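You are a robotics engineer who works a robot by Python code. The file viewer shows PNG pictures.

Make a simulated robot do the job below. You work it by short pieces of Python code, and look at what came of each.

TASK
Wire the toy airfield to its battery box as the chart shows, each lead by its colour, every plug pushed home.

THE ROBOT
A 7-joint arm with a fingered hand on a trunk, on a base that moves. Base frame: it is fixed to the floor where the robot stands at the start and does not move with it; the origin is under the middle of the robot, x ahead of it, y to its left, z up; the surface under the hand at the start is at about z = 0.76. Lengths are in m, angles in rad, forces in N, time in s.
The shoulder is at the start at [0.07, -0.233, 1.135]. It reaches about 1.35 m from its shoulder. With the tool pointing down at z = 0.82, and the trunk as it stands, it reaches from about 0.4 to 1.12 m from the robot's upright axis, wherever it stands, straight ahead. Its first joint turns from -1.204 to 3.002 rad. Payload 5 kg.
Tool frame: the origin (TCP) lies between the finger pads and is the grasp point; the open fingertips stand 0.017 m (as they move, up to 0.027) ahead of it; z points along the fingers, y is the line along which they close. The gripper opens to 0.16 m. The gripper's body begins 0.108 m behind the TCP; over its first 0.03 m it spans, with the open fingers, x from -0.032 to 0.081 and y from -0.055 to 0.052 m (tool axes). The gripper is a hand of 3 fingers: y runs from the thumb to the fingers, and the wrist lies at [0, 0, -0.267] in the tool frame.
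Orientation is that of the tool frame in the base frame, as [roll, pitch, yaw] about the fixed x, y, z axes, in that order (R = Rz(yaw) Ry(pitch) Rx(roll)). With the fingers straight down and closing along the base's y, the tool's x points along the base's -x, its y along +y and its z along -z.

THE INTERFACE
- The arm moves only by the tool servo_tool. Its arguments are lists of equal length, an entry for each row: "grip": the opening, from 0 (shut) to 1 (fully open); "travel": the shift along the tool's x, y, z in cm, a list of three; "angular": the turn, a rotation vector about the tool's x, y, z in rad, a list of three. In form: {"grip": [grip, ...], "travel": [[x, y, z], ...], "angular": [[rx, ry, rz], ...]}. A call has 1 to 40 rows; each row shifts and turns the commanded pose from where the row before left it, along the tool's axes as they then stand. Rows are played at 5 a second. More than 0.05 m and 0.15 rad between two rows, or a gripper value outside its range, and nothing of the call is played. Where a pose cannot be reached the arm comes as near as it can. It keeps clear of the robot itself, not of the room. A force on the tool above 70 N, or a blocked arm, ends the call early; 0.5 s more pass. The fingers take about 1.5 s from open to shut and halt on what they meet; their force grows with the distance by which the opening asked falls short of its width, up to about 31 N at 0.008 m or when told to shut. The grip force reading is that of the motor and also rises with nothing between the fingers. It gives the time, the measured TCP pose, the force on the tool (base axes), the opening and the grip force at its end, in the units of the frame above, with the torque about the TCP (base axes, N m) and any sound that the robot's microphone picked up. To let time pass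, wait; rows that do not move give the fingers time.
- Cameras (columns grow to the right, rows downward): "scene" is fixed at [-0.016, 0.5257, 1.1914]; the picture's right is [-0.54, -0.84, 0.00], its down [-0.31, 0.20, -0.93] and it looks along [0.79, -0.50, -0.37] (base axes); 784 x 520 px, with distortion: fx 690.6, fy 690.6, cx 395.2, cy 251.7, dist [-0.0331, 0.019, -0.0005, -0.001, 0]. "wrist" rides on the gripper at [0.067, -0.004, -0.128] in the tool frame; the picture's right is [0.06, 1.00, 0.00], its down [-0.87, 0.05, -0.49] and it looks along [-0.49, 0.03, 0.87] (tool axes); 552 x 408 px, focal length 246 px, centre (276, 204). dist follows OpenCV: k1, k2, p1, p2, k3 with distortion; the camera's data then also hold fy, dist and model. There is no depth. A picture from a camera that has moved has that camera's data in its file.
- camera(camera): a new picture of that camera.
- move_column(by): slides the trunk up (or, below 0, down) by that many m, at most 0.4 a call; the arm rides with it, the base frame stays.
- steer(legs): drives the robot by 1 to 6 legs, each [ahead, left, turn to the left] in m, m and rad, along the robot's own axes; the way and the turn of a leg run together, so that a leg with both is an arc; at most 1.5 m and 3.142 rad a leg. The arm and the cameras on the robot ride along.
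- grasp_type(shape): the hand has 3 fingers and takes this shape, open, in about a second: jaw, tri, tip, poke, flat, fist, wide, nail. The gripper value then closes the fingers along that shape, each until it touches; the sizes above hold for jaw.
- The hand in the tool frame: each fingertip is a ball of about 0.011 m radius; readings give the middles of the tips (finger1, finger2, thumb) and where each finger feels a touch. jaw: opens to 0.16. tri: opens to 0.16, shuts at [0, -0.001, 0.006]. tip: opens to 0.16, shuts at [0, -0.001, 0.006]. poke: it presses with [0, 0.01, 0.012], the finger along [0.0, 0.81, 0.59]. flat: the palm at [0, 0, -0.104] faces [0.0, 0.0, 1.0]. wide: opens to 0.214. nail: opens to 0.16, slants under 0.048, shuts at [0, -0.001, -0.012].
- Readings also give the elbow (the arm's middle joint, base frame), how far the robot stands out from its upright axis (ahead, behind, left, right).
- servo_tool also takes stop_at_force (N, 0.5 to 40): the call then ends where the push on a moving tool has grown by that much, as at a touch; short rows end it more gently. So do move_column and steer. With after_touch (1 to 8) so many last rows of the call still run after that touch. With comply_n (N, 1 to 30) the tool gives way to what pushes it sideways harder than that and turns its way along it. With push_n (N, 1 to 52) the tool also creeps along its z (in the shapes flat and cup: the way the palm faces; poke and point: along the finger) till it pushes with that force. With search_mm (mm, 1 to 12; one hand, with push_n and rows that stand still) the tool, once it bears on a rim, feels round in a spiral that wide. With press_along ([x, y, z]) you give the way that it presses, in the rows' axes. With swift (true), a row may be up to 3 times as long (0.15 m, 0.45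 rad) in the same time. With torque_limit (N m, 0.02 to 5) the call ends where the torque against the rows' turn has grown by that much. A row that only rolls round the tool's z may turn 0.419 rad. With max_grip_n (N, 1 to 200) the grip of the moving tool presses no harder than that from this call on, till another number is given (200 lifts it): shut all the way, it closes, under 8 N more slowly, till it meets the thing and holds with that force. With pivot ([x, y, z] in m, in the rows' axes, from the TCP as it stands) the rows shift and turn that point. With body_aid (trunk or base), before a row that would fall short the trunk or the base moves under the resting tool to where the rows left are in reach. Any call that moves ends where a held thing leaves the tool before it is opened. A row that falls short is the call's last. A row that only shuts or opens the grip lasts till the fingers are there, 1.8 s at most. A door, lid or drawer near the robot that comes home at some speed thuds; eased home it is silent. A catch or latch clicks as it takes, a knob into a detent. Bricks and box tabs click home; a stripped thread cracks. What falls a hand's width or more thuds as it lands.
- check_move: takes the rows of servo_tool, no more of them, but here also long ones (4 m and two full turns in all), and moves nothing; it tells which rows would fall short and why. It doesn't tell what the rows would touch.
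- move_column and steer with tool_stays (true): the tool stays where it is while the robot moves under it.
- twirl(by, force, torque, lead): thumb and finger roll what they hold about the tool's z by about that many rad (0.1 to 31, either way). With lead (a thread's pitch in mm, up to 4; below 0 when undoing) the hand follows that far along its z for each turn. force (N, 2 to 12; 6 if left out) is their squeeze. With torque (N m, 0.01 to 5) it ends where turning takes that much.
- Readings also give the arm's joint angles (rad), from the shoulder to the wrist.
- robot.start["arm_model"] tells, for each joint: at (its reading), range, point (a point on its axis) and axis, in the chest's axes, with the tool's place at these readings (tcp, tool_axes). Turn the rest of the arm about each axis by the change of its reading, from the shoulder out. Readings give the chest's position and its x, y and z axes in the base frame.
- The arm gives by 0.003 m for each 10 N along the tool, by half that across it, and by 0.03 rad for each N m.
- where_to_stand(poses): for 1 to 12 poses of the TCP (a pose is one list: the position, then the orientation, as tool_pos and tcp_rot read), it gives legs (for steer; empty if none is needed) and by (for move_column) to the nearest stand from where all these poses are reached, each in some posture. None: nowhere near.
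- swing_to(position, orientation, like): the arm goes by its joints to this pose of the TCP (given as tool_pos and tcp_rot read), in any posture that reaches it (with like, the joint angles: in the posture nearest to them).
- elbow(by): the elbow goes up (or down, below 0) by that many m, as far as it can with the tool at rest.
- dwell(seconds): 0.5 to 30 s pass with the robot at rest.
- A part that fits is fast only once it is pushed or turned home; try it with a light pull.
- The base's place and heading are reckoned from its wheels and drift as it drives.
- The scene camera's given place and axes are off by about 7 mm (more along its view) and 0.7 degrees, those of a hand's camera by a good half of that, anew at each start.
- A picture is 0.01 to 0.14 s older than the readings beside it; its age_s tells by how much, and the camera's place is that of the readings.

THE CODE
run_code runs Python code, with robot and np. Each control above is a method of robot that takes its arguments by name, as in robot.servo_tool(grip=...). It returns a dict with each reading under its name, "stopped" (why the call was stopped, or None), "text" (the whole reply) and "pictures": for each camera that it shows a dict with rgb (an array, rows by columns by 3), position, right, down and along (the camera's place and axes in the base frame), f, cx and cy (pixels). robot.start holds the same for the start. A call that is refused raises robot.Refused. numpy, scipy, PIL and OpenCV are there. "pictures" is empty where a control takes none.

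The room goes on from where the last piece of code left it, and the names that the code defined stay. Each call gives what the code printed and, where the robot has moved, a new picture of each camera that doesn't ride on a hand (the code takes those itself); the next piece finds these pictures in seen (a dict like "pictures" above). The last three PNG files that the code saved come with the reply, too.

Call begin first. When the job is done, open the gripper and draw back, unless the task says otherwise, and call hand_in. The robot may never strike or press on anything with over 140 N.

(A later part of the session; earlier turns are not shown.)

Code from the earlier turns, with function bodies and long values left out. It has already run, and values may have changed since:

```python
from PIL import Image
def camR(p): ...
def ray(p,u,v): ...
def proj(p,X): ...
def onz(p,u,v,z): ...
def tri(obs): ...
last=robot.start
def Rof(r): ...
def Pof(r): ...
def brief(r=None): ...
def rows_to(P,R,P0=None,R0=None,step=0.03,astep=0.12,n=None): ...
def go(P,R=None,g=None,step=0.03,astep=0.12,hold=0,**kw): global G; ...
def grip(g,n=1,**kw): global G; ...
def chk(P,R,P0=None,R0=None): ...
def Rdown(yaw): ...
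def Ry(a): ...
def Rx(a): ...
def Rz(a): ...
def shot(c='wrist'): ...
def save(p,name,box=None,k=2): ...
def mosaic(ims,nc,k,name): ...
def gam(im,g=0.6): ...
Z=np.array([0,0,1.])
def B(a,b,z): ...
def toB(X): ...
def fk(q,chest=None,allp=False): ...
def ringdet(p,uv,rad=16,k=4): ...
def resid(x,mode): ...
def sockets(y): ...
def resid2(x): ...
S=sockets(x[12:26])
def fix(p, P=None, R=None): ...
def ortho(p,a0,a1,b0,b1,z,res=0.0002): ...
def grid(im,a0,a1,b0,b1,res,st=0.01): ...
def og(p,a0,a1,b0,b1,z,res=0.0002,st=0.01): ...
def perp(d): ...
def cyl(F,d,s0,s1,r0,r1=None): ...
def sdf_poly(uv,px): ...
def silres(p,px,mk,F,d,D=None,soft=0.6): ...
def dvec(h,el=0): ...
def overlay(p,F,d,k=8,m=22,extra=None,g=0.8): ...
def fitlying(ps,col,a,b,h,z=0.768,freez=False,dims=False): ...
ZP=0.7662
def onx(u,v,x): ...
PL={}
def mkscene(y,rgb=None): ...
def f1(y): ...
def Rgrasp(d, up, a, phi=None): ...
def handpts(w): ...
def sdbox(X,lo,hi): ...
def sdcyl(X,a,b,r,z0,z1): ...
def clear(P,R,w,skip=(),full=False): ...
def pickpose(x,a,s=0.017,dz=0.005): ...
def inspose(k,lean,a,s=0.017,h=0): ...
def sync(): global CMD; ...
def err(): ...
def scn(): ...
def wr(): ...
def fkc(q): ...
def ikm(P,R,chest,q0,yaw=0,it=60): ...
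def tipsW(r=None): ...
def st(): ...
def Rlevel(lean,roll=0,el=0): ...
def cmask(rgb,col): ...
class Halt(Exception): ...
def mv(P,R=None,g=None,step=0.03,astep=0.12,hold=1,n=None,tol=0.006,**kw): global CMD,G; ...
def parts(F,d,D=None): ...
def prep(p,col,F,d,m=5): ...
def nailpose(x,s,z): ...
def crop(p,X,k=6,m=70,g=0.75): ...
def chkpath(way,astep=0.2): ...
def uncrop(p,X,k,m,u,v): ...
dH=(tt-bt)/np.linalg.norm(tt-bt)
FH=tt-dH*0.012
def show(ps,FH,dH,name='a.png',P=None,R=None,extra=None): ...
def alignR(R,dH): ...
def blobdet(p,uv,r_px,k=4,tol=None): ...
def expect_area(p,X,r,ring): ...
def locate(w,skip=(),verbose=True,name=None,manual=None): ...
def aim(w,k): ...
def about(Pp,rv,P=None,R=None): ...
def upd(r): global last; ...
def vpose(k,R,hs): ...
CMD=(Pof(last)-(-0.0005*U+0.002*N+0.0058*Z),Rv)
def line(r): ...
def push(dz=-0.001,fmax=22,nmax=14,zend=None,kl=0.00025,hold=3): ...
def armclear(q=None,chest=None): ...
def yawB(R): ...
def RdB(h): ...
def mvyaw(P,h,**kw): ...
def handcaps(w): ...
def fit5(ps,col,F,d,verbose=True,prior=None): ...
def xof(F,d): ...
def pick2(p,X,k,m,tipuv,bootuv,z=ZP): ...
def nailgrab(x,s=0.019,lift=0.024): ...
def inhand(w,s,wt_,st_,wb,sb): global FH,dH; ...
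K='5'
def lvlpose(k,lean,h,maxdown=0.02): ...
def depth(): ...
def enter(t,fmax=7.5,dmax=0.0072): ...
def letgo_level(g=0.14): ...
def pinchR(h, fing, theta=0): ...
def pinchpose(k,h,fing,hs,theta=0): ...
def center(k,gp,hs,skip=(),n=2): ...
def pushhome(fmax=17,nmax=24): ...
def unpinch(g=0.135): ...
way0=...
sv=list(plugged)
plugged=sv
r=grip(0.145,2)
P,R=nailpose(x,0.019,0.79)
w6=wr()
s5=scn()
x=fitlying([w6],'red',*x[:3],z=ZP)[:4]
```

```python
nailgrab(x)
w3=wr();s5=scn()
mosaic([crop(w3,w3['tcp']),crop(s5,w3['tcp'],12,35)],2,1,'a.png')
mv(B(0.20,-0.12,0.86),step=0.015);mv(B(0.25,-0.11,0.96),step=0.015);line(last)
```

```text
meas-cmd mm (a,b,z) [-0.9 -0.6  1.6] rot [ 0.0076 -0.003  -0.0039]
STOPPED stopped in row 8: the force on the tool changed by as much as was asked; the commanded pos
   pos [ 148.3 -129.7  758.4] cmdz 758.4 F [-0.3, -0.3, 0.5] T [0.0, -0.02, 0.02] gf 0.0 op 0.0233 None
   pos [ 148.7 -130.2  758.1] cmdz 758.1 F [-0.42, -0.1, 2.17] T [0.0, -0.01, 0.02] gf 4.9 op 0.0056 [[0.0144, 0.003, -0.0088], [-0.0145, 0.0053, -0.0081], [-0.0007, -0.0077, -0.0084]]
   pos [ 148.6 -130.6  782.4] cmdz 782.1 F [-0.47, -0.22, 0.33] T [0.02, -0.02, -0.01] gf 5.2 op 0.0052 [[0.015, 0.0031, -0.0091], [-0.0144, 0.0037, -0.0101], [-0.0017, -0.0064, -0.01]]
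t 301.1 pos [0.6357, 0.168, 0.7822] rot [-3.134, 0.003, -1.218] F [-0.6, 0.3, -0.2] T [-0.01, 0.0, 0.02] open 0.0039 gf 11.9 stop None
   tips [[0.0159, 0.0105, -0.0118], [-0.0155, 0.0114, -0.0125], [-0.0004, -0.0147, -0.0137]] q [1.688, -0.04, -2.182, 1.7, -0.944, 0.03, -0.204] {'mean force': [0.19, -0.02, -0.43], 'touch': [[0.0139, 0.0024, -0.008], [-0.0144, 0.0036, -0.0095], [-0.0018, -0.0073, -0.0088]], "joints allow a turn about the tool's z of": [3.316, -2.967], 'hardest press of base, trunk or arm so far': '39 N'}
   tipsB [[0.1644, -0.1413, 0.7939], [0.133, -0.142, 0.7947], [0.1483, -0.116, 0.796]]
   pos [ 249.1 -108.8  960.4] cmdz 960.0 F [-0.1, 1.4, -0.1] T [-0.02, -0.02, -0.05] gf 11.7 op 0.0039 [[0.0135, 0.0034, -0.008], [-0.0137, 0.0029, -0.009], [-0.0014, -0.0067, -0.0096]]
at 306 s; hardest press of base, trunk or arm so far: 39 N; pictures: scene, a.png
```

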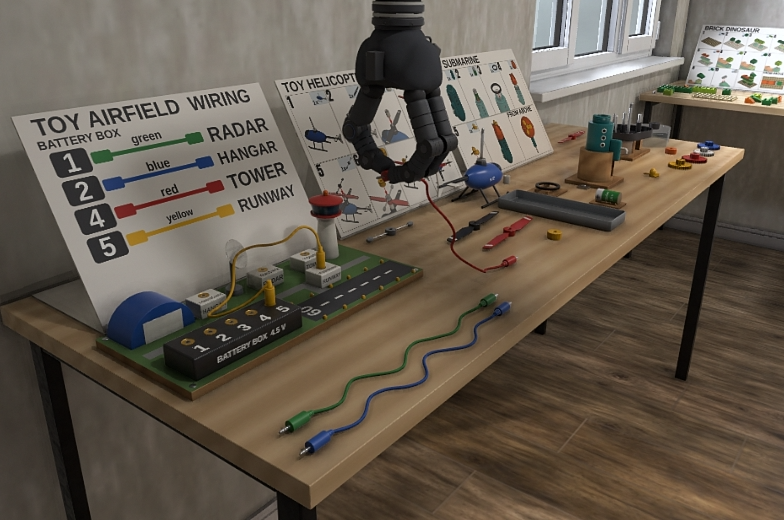

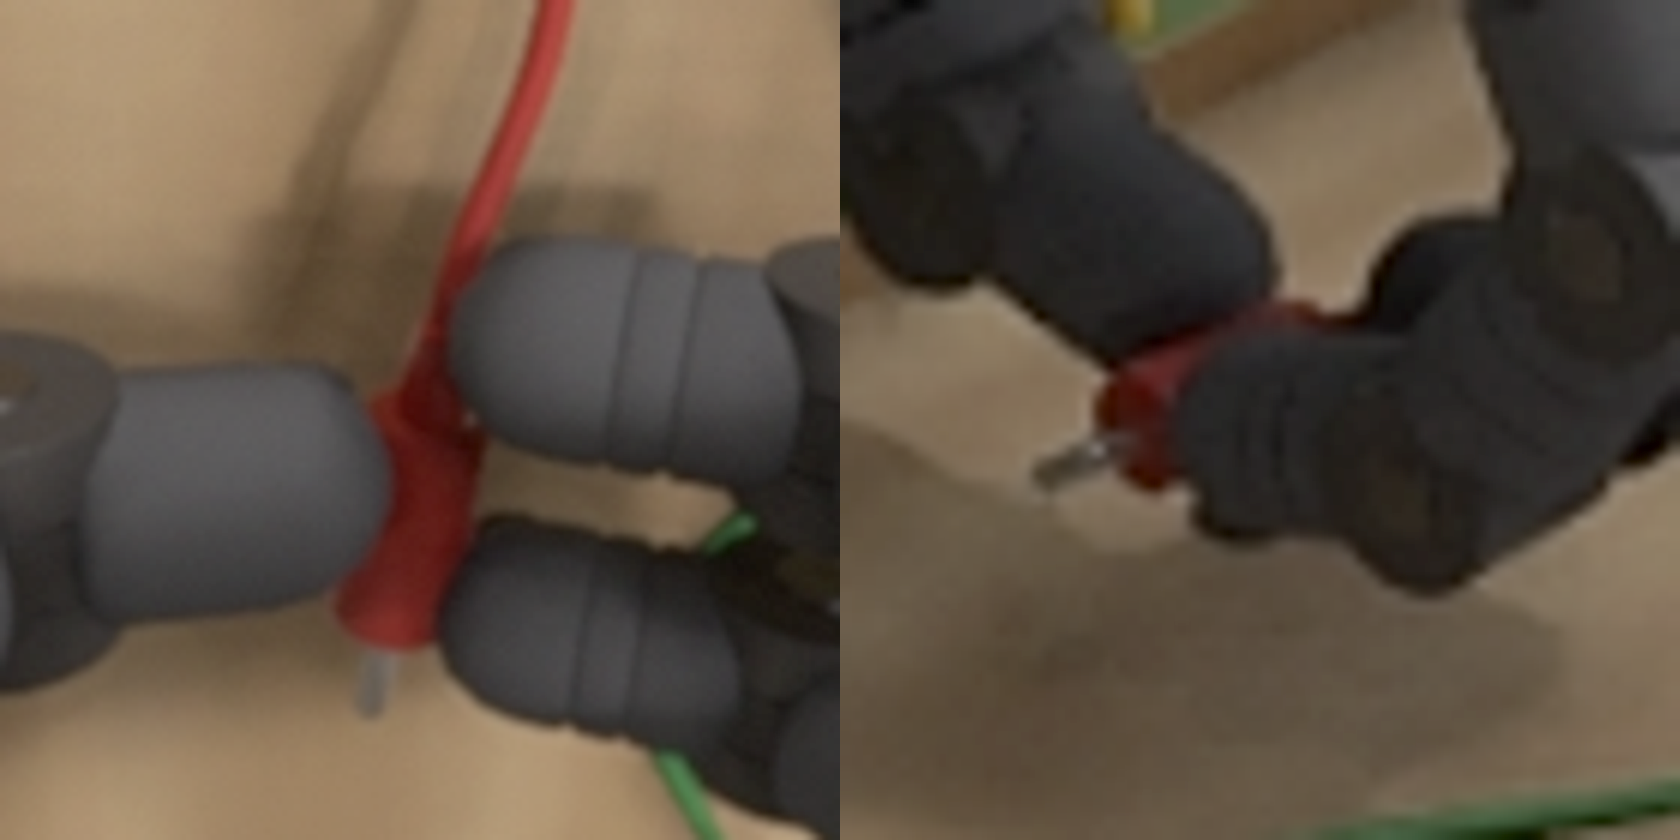

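```python
mv(B(0.25,-0.11,1.0),step=0.015)
mvyaw(B(0.25,-0.11,1.0),-np.pi+0.25);line(last);s_a=scn()
mv(B(0.22,-0.10,0.95),Rlevel(np.radians(-48)),astep=0.1,hold=3);st();err()
w5=wr();s5=scn();T5=w5['tcp']
save(s_a,'b.png',(200,50,600,400),2)
mosaic([crop(w5,T5),crop(s5,T5,12,35)],2,1,'a.png')
```

```text
pos [ 249.2 -108.1  999.7] cmdz 1000.0 F [-0.4, 0.2, -0.1] T [0.02, 0.03, 0.01] gf 11.6 op 0.003 [[0.011, 0.0028, -0.0034], [-0.0128, 0.0041, -0.0062], [-0.0041, -0.0066, -0.0049]]
t 320.3 pos [0.6892, 0.1135, 0.9494] rot [-2.463, -1.566, 0.413] F [-0.5, -0.2, -0.8] T [-0.01, -0.01, 0.01] open 0.0026 gf 11.9 stop None
   tips [[0.0153, 0.0099, -0.0124], [-0.0153, 0.0108, -0.0115], [-0.0001, -0.0148, -0.0133]] q [0.874, 0.764, -1.606, 2.011, 0.328, -0.052, 2.473] {'mean force': [0.44, -0.22, 0.21], 'touch': [[0.0115, 0.0037, -0.0029], [-0.0134, 0.0035, -0.0052], [-0.0041, -0.0071, -0.005]], "joints allow a turn about the tool's z of": [0.524, -5.76], 'hardest press of base, trunk or arm so far': '39 N'}
   tipsB [[0.2341, -0.1024, 0.9647], [0.2341, -0.1013, 0.9341], [0.2163, -0.1196, 0.9494]]
   meas-cmd mm (a,b,z) [-1.6  0.1 -0.6] rot [-0.0029 -0.0037  0.003 ]
at 320 s; hardest press of base, trunk or arm so far: 39 N; pictures: scene, b.png, a.png
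```

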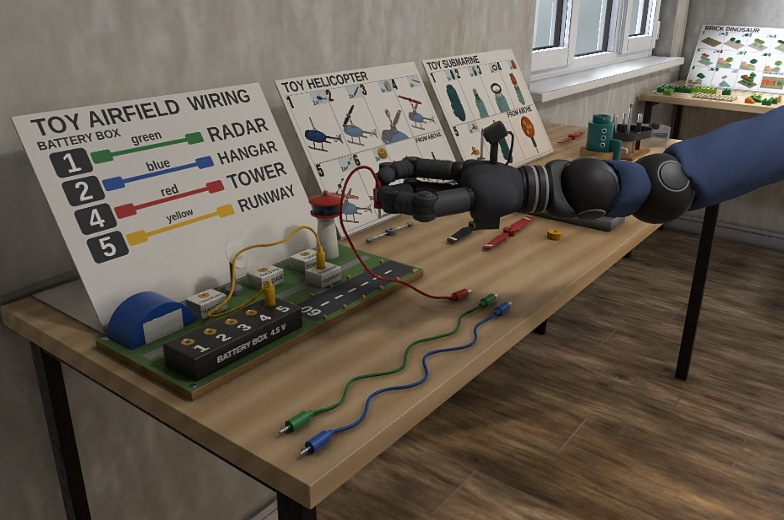

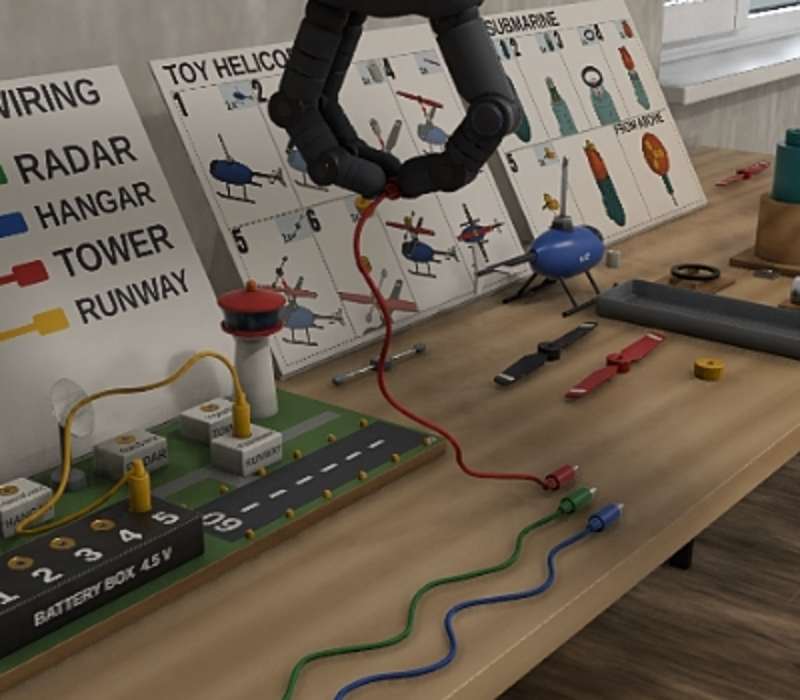

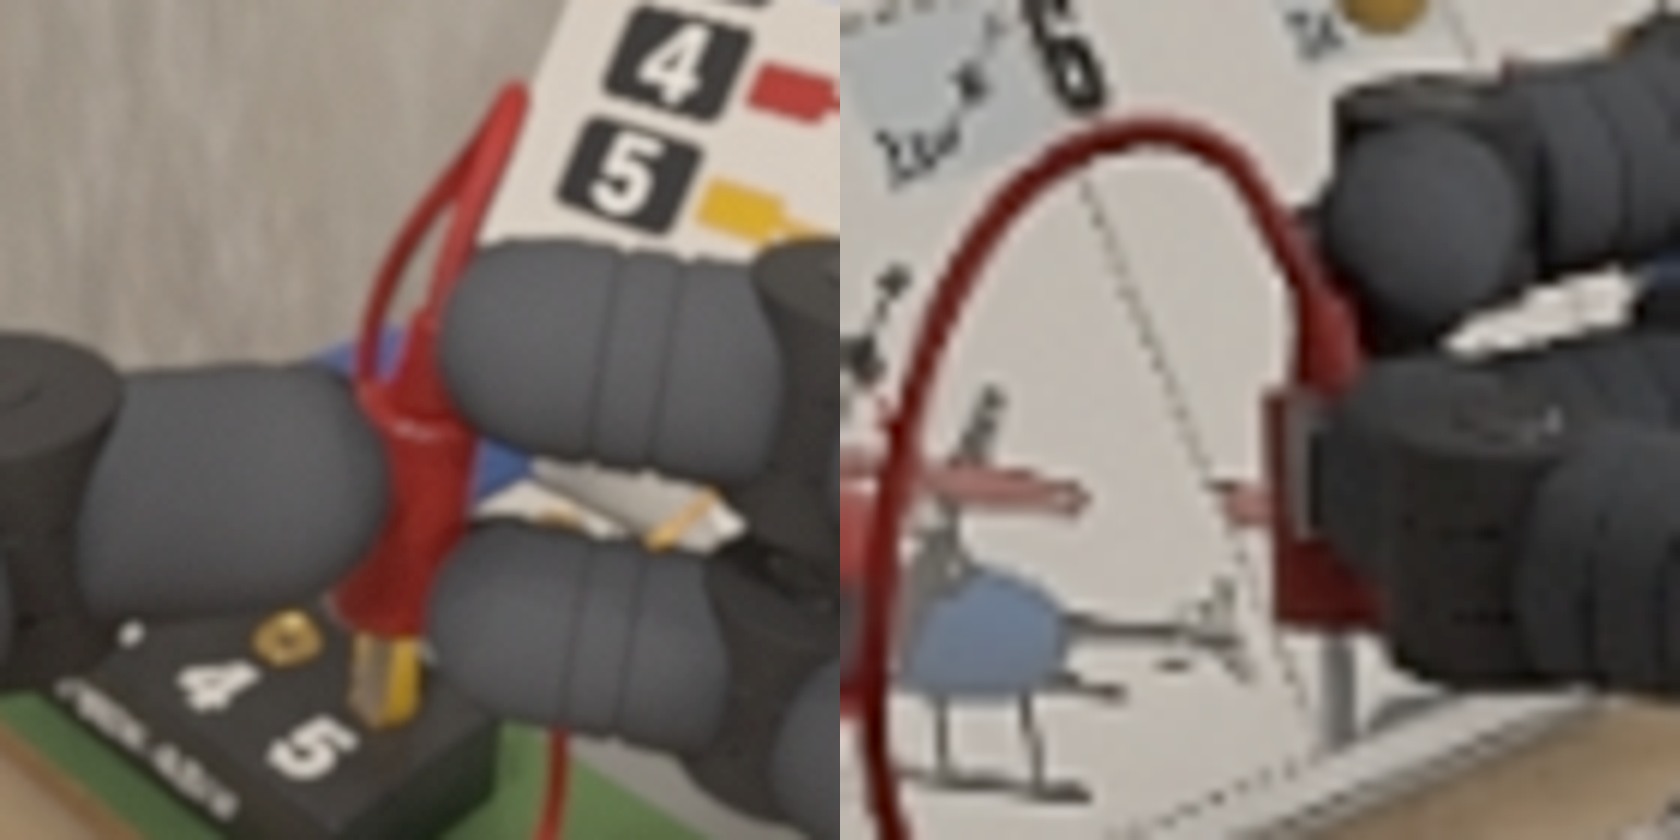

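```python
inhand(w5,s5,(371,700),(499,735),(428,325),(483,305))
show([w5,s5],FH,dH)
K='4';LN=-112
P,R=lvlpose(K,LN,0.045)
print(chkpath([(B(0.12,-0.05,0.91),R),(P,R),(P-Z*0.055,R)]),clear(P-Z*0.052,R,0.004),clear(P-Z*0.052,R,0.016))
mv(B(0.12,-0.05,0.91),R,step=0.012,astep=0.08);mv(P,R,step=0.01,hold=2);err();print(armclear())
w6=wr();save(w6,'w.png')
```

```text
[-0.0309 -0.0042 -0.0063] [0. 0.] [ 0.0136 -0.0009 -0.0051] [0.0002 0.0002] 0.044648275429145116
dH [-0.9968 -0.0757 -0.0261] FH [-0.019  -0.0033 -0.006 ]
(9, 'every row is in reach') {'bat': (2.6, 4), 'plug5': (6.1, 3), 'table': (18.6, 11), 'board': (32.6, 4)} {'bat': (3.1, 4), 'plug5': (3.8, 3), 'table': (18.6, 11), 'board': (33.1, 4)}
   meas-cmd mm (a,b,z) [-0.8  1.  -1.8] rot [-0.003  -0.0006 -0.0068]
([np.float64(0.1202), np.float64(0.1104), np.float64(0.1175)], array([-0.039, -0.328,  0.847]), array([-0.004, -0.245,  0.877]))
at 329 s; hardest press of base, trunk or arm so far: 39 N; pictures: scene, a.png, w.png
```

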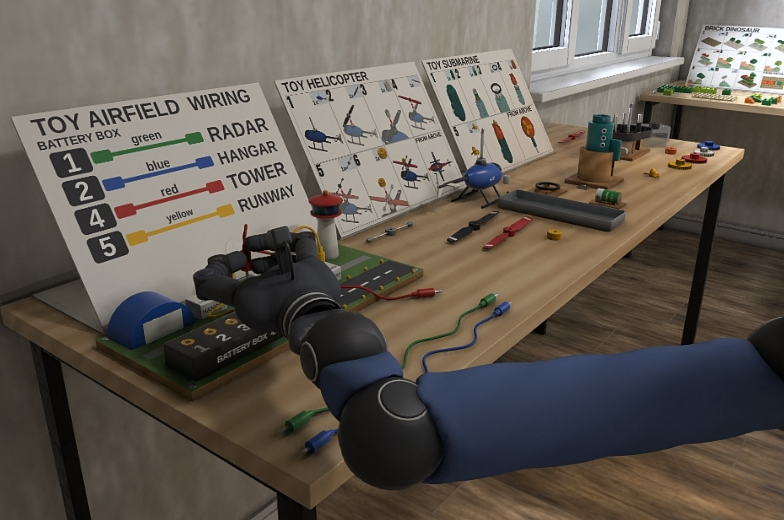

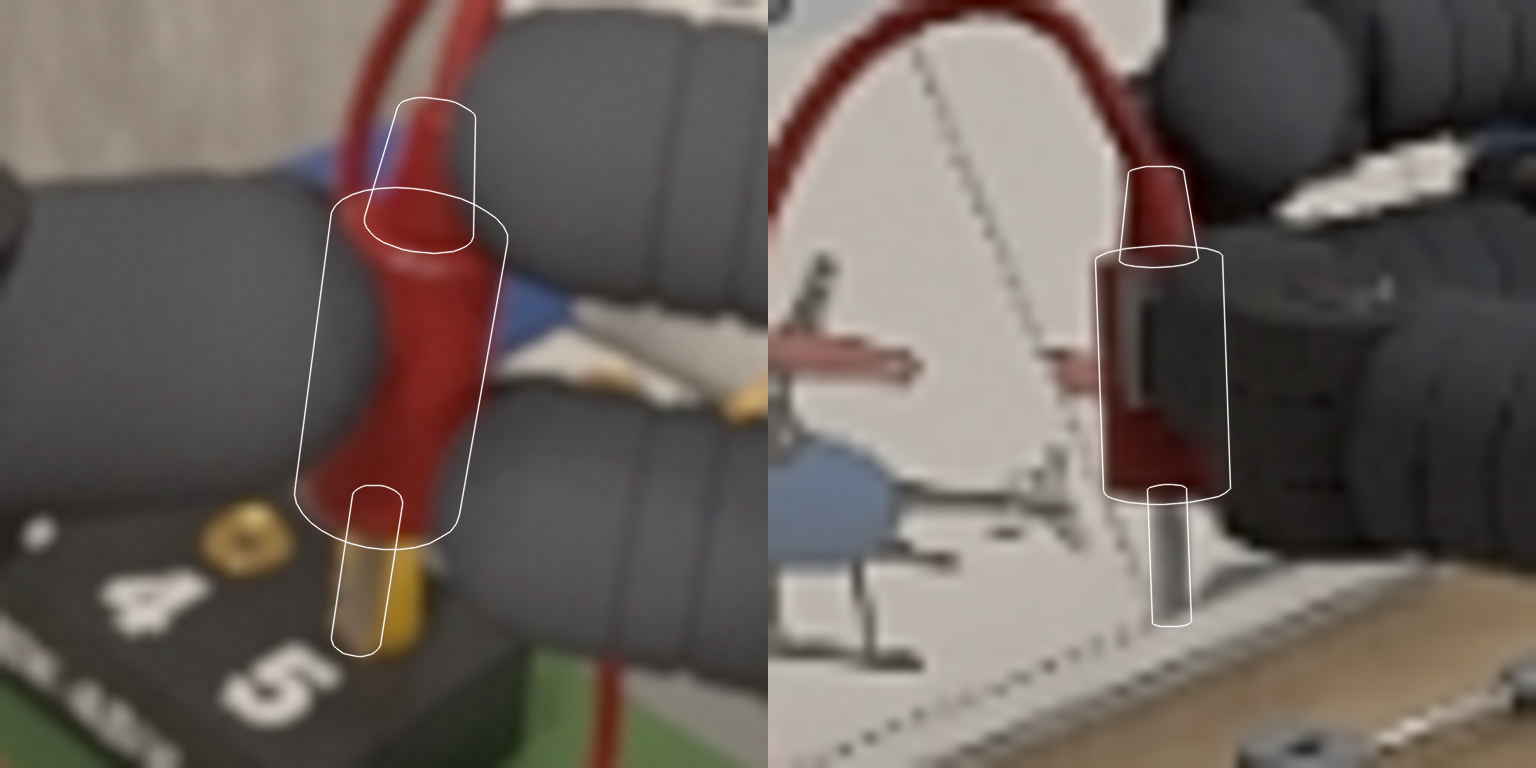

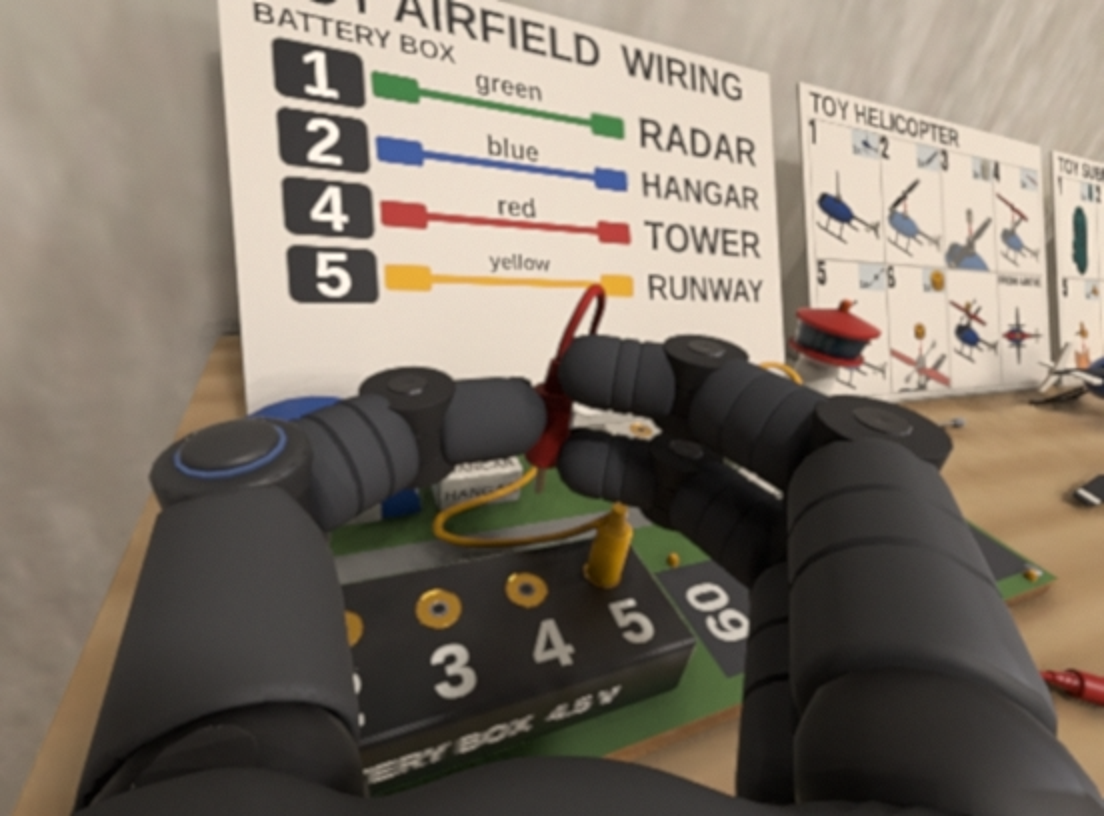

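```python
w6=wr();q=locate(w6);t=aim(q,K)
mv(CMD[0]-t+Z*0.006,step=0.004,hold=3,stop_at_force=4);err();print(armclear())
w6=wr();q=locate(w6);t=aim(q,K)
if np.linalg.norm(t[:2])<0.003 and not last['stopped']: enter(t,fmax=5.5,dmax=0.005)
w6=wr();q=locate(w6,skip=[K]);t=aim(q,K);s5=scn()
show([q,s5],FH,dH,extra=[S[K]]);save(w6,'w.png')
```

```text
locate d(a,b,z)mm [ 0.3 -0.2  1. ] rot [-0.0012  0.0002 -0.0002] [('3', 1.25, [0.0, 0.1]), ('4', 1.27, [-0.1, -0.1]), ('RADAR', 0.94, [0.2, -0.1]), ('L01', np.float64(1.12), [-0.0, 0.3])]
   tip-socket (a,b,z) mm [-1.3  1.2 43.9] tilt [ 0.004 -0.009]
   meas-cmd mm (a,b,z) [-0.3  1.6 -2.1] rot [-0.004  -0.0019 -0.0071]
([np.float64(0.0973), np.float64(0.0746), np.float64(0.079)], array([-0.034, -0.329,  0.809]), array([-0.002, -0.245,  0.839]))
   locate d(a,b,z)mm [0.4 0.8 0.2] rot [0.0002 0.0001 0.    ] [('3', 1.28, [0.1, 0.1]), ('4', 1.29, [-0.0, -0.1]), ('L30', np.float64(0.91), [-0.0, 0.0])]
   tip-socket (a,b,z) mm [1.1 1.1 5.1] tilt [ 0.003 -0.01 ]
   tip-socket (a,b,z) mm [-0.2  0.1  2.5] tilt [ 0.004 -0.01 ]
   depth -0.5 F [0.08, 0.43, -0.72] gf 12.1 arm 0.0704
   depth 0.3 F [-0.19, 0.28, -0.14] gf 12.1 arm 0.0707
   depth 0.7 F [0.12, 0.22, -0.32] gf 11.4 arm 0.0695
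   depth 3.0 F [0.85, -0.11, 0.71] gf 12.2 arm 0.0683
   depth 3.4 F [0.81, -0.33, 1.06] gf 12.3 arm 0.067
   depth 5.4 F [-0.1, -0.69, 2.2] gf 12.1 arm 0.0662
   locate d(a,b,z)mm [0.9 0.3 1.9] rot [-0.0015 -0.002  -0.0007] [('3', 1.13, [-0.0, -0.2]), ('HANGAR', 1.02, [0.0, 0.3]), ('L30', np.float64(1.04), [0.2, 0.0])]
   tip-socket (a,b,z) mm [-0.5 -0.3 -3.7] tilt [ 0.003 -0.011]
at 339 s; hardest press of base, trunk or arm so far: 39 N; pictures: scene, a.png, w.png
```

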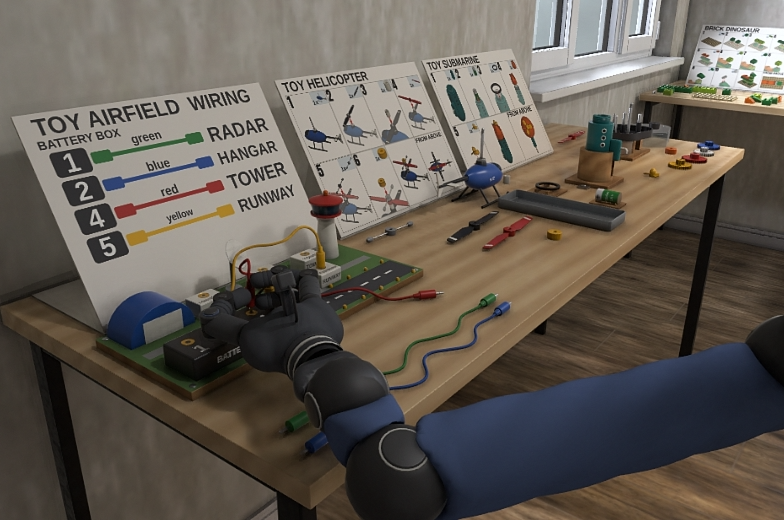

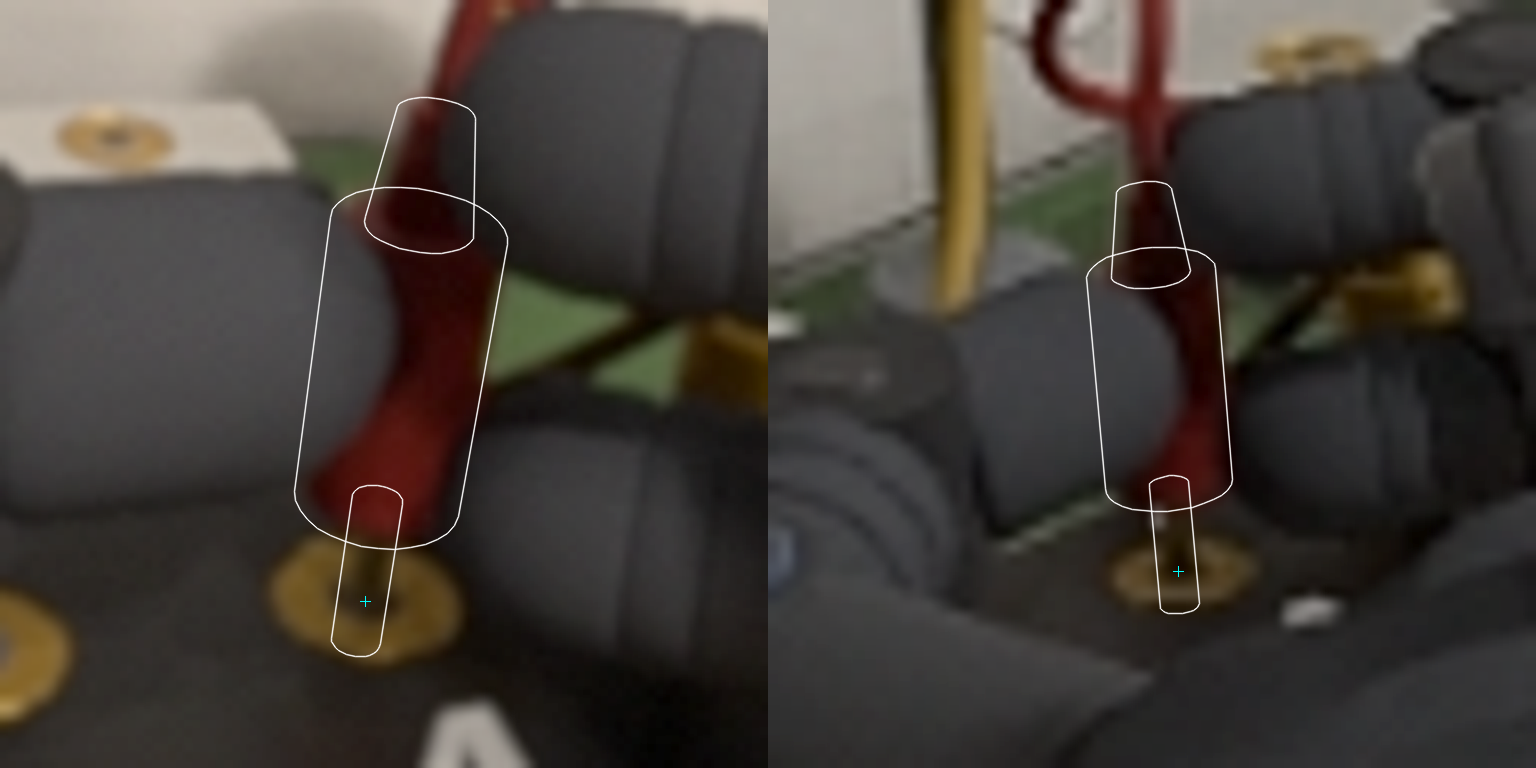

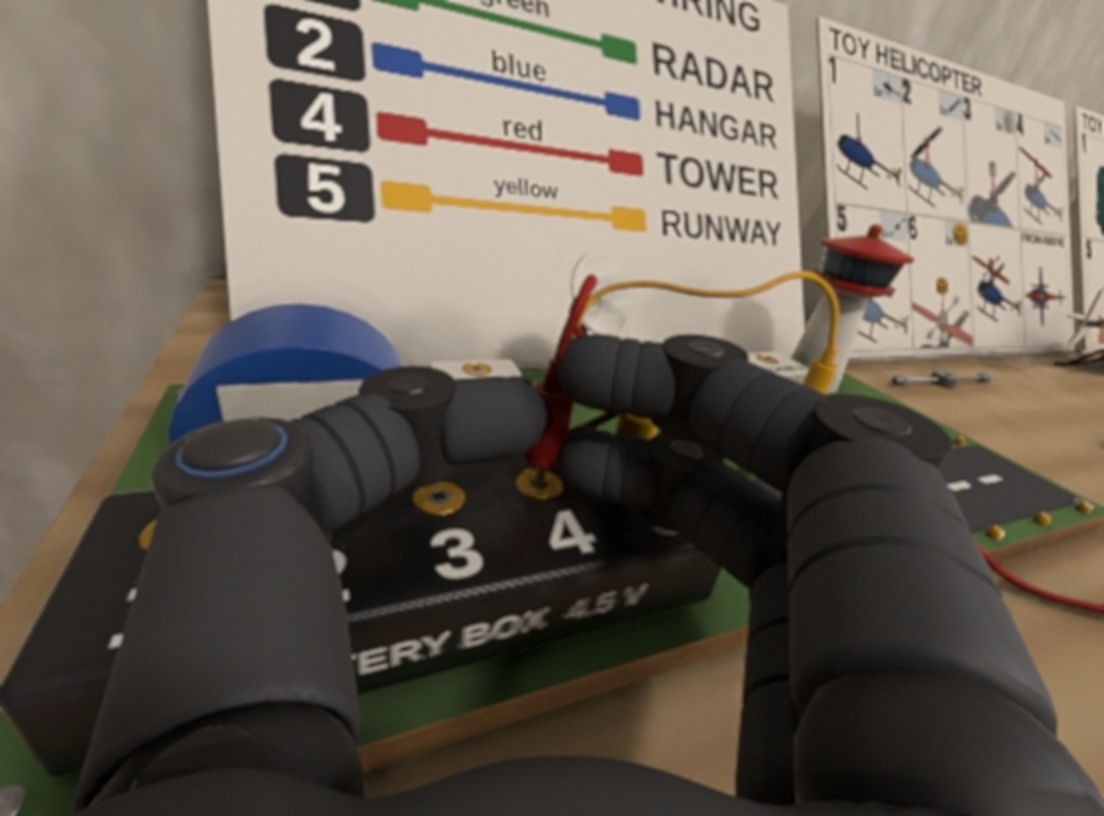

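```python
for i in range(3):
    r=mv(CMD[0]-Z*0.001,n=1,hold=3,tol=0.012);line(r)
    q=locate(wr(),skip=[K],verbose=False);t=aim(q,K)
    if t[2]<-0.0056 or r['mean force'][2]>5: break
def letgo_level(g=0.14):
    F=np.array(last.get('mean force',last['wrist_force']))
    r=mv(CMD[0]+Z*min(0.004,max(0,F[2]-1)*0.0005),n=1,hold=2,tol=0.012);line(r)
    r=grip(g,3);line(r)
    r=mv(CMD[0]-CMD[1][:,2]*0.03+Z*0.008,step=0.008,hold=1,stop_at_force=5);line(r)
    w=wr();s=scn()
    mv(CMD[0]-CMD[1][:,2]*0.03+Z*0.08,step=0.02)
    return w,s
w6,s5=letgo_level(0.11)
q=locate(w6,skip=[K])
mosaic([overlay(q,S[K]+Z*0.008,-Z,k=8,m=48),overlay(s5,S[K]+Z*0.008,-Z,k=12,m=32)],2,1,'a.png')
way=[(B(0.14,-0.06,0.96),Rlevel(np.radians(-70))),(B(0.14,-0.03,0.96),RdB(-np.pi+0.5))]
print(chkpath(way))
for P,R in way: mv(P,R,astep=0.12)
r=upd(robot.grasp_type(shape='tip'));G=1;MODE='tip'
mvyaw(B(0.11,0.0,0.95),np.radians(-20))
w6=wr();q=locate(w6,skip=[K]);save(w6,'w.png')
```

```text
pos [100.5   3.2 830.8] cmdz 832.2 F [0.17, -0.28, 3.22] T [-0.03, 0.01, -0.03] gf 12.3 op 0.0023 [[0.0108, 0.0025, -0.0035], [-0.0112, 0.0046, -0.0033], [-0.0026, -0.0068, -0.0056]]
   tip-socket (a,b,z) mm [-0.4 -0.  -4.6] tilt [ 0.003 -0.012]
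   pos [ 99.6   3.  829. ] cmdz 831.2 F [-0.19, -0.01, 2.74] T [0.03, -0.02, -0.01] gf 12.2 op 0.0023 [[0.0104, 0.0027, -0.0036], [-0.0108, 0.0042, -0.0042], [-0.003, -0.0078, -0.0057]]
   tip-socket (a,b,z) mm [-0.6  0.4 -6.3] tilt [ 0.003 -0.012]
   pos [ 99.6   3.  829.1] cmdz 832.1 F [-0.07, 0.32, -1.95] T [0.02, 0.0, -0.01] gf 12.4 op 0.0023 [[0.0109, 0.0016, -0.003], [-0.0113, 0.0045, -0.0043], [-0.0034, -0.0066, -0.0059]]
   pos [100.5   3.3 829.8] cmdz 832.1 F [-0.1, -0.09, -0.79] T [-0.03, -0.02, 0.01] gf 0.1 op 0.0163 None
   pos [ 87.9 -24.3 838. ] cmdz 839.5 F [-0.3, -0.3, -0.9] T [-0.04, 0.0, 0.02] gf 0.1 op 0.0163 None
   locate d(a,b,z)mm [ 1.4 -0.4  0.2] rot [-0.0004  0.0001 -0.0001] [('HANGAR', 0.83, [0.1, -0.0])]
(15, 'every row is in reach')
   locate d(a,b,z)mm [-0. -1.  0.] rot [-0.0003  0.0002 -0.0001] [('HANGAR', 0.97, [0.1, 0.0]), ('RADAR', 1.16, [-0.0, -0.0]), ('L00', np.float64(1.14), [0.0, 0.1]), ('L01', np.float64(1.21), [-0.1, -0.2])]
at 358 s; hardest press of base, trunk or arm so far: 39 N; pictures: scene, a.png, w.png
```

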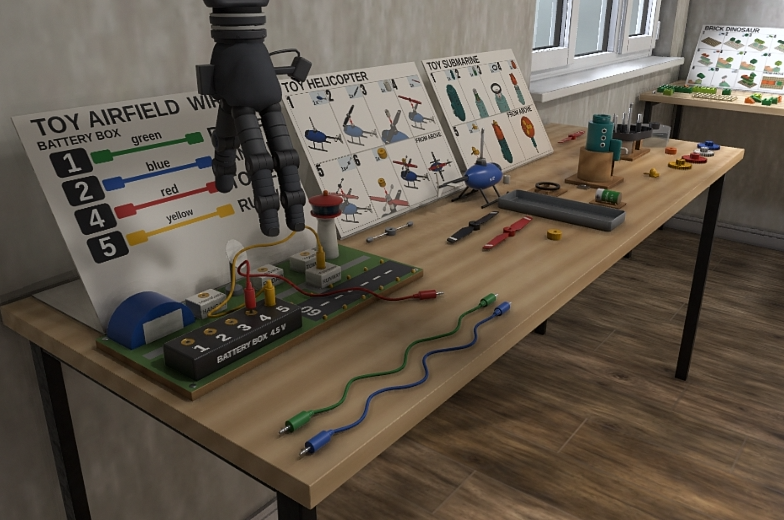

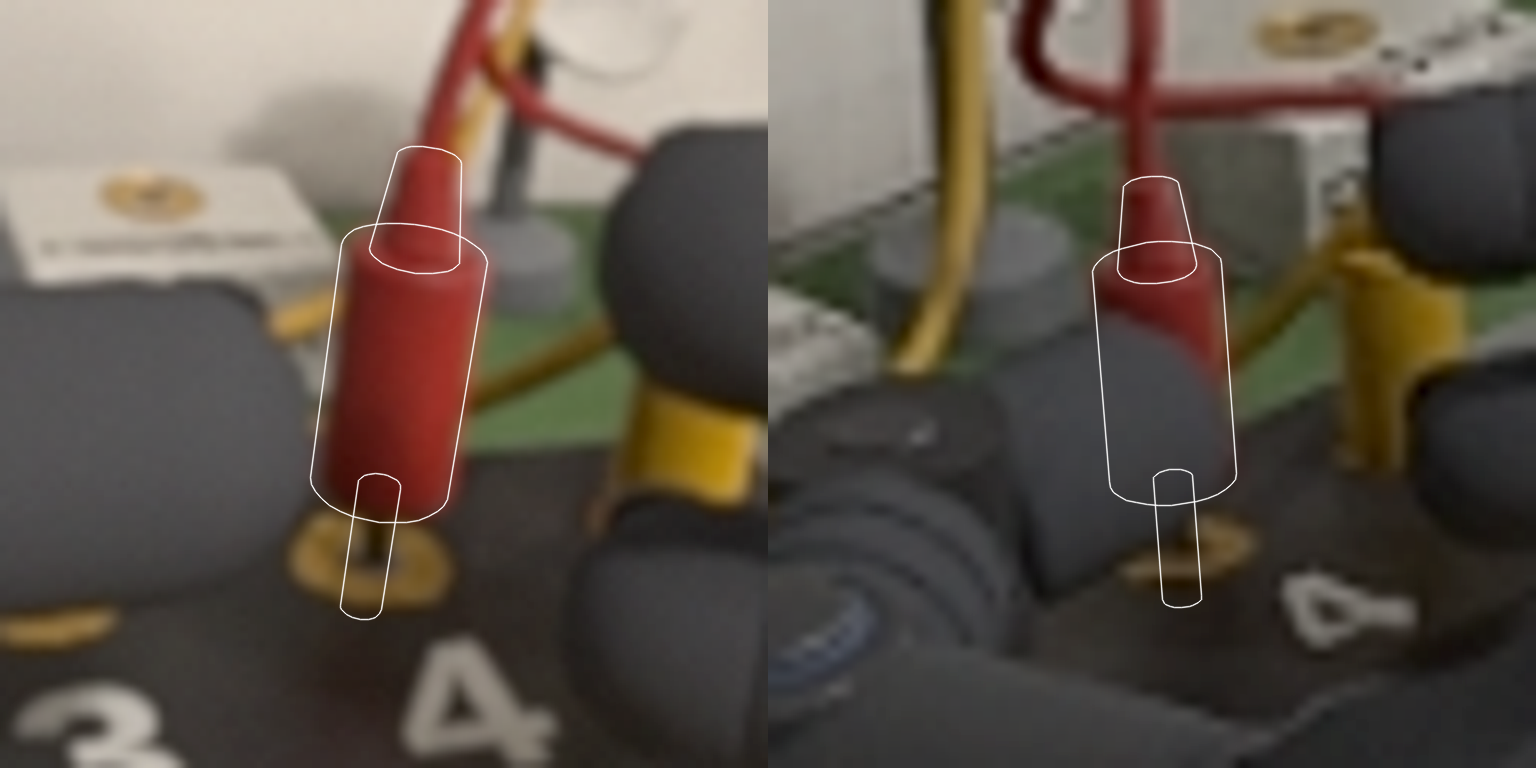

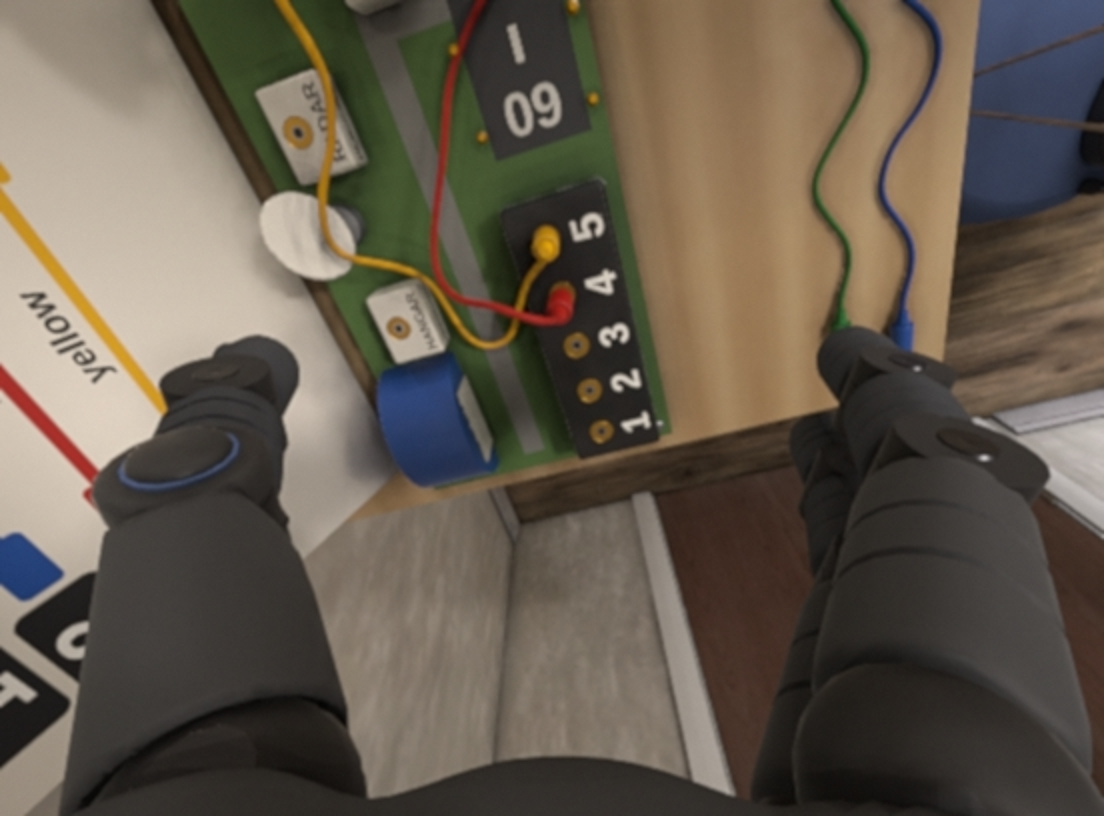

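```python
h=np.radians(6);fing=1;TH_=np.radians(15);HS=0.008+0.0175
P,R,gp=pinchpose(K,h,fing,HS,TH_);print(clear(P,R,0.02,skip=['bat']))
for hh in (-165,-155,-145,-10):
    P2,R2,_=pinchpose('TOWER',np.radians(hh),1,0.0175,TH_);print(hh,clear(P2,R2,0.014),clear(P2+Z*0.03,R2,0.004))
r=grip(0.125,2)
print(chkpath([(P+Z*0.09,R),(P,R)]))
mv(P+Z*0.09,R);mv(P+Z*0.03,R,step=0.012,stop_at_force=4);mv(P,R,step=0.006,hold=3,stop_at_force=4);err()
w6=wr();q=locate(w6,skip=[K]);s5=scn();print(q['R'].T@(S[K]+Z*HS-q['tcp'])-gp)
mosaic([overlay(q,S[K]+Z*0.008,-Z,k=8,m=48),overlay(s5,S[K]+Z*0.008,-Z,k=12,m=32)],2,1,'a.png');save(w6,'w.png')
```

```text
{'plug5': (14.2, 0), 'hangar': (39.0, 6), 'board': (43.6, 6), 'boxHANGAR': (55.4, 6)}
-165 {'boxTOWER': (5.7, 6), 'tower': (18.4, 3), 'plugRUNWAY': (23.4, 7), 'boxRUNWAY': (25.1, 6)} {'tower': (8.2, 3), 'boxTOWER': (36.3, 6), 'plugRUNWAY': (38.7, 7), 'boxRUNWAY': (48.4, 6)}
-155 {'boxTOWER': (5.7, 6), 'tower': (17.6, 7), 'board': (27.7, 6), 'boxRUNWAY': (28.2, 6)} {'tower': (11.8, 6), 'boxTOWER': (36.3, 6), 'plugRUNWAY': (42.6, 7), 'boxRUNWAY': (50.0, 6)}
-145 {'boxTOWER': (5.7, 6), 'tower': (12.0, 7), 'board': (27.7, 6), 'boxRUNWAY': (31.4, 6)} {'tower': (9.7, 6), 'boxTOWER': (36.3, 6), 'plugRUNWAY': (46.7, 7), 'boxRUNWAY': (51.8, 6)}
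-10 {'boxTOWER': (8.1, 6), 'plugRUNWAY': (20.5, 4), 'tower': (20.8, 8), 'boxRUNWAY': (22.7, 0)} {'tower': (20.2, 1), 'boxTOWER': (36.5, 6), 'plugRUNWAY': (37.0, 3), 'boxRUNWAY': (47.5, 0)}
(5, 'every row is in reach')
   meas-cmd mm (a,b,z) [ 0.1 -0.8 -1.6] rot [-0.0056  0.0048  0.0042]
   locate d(a,b,z)mm [0.2 0.1 0.2] rot [ 0.0003  0.0005 -0.0009] [('1', 1.39, [0.1, -0.1]), ('2', 1.32, [-0.0, -0.0]), ('HANGAR', 1.18, [-0.0, 0.0])]
[ 0.0006  0.0006 -0.0015]
at 368 s; hardest press of base, trunk or arm so far: 39 N; pictures: scene, a.png, w.png
```

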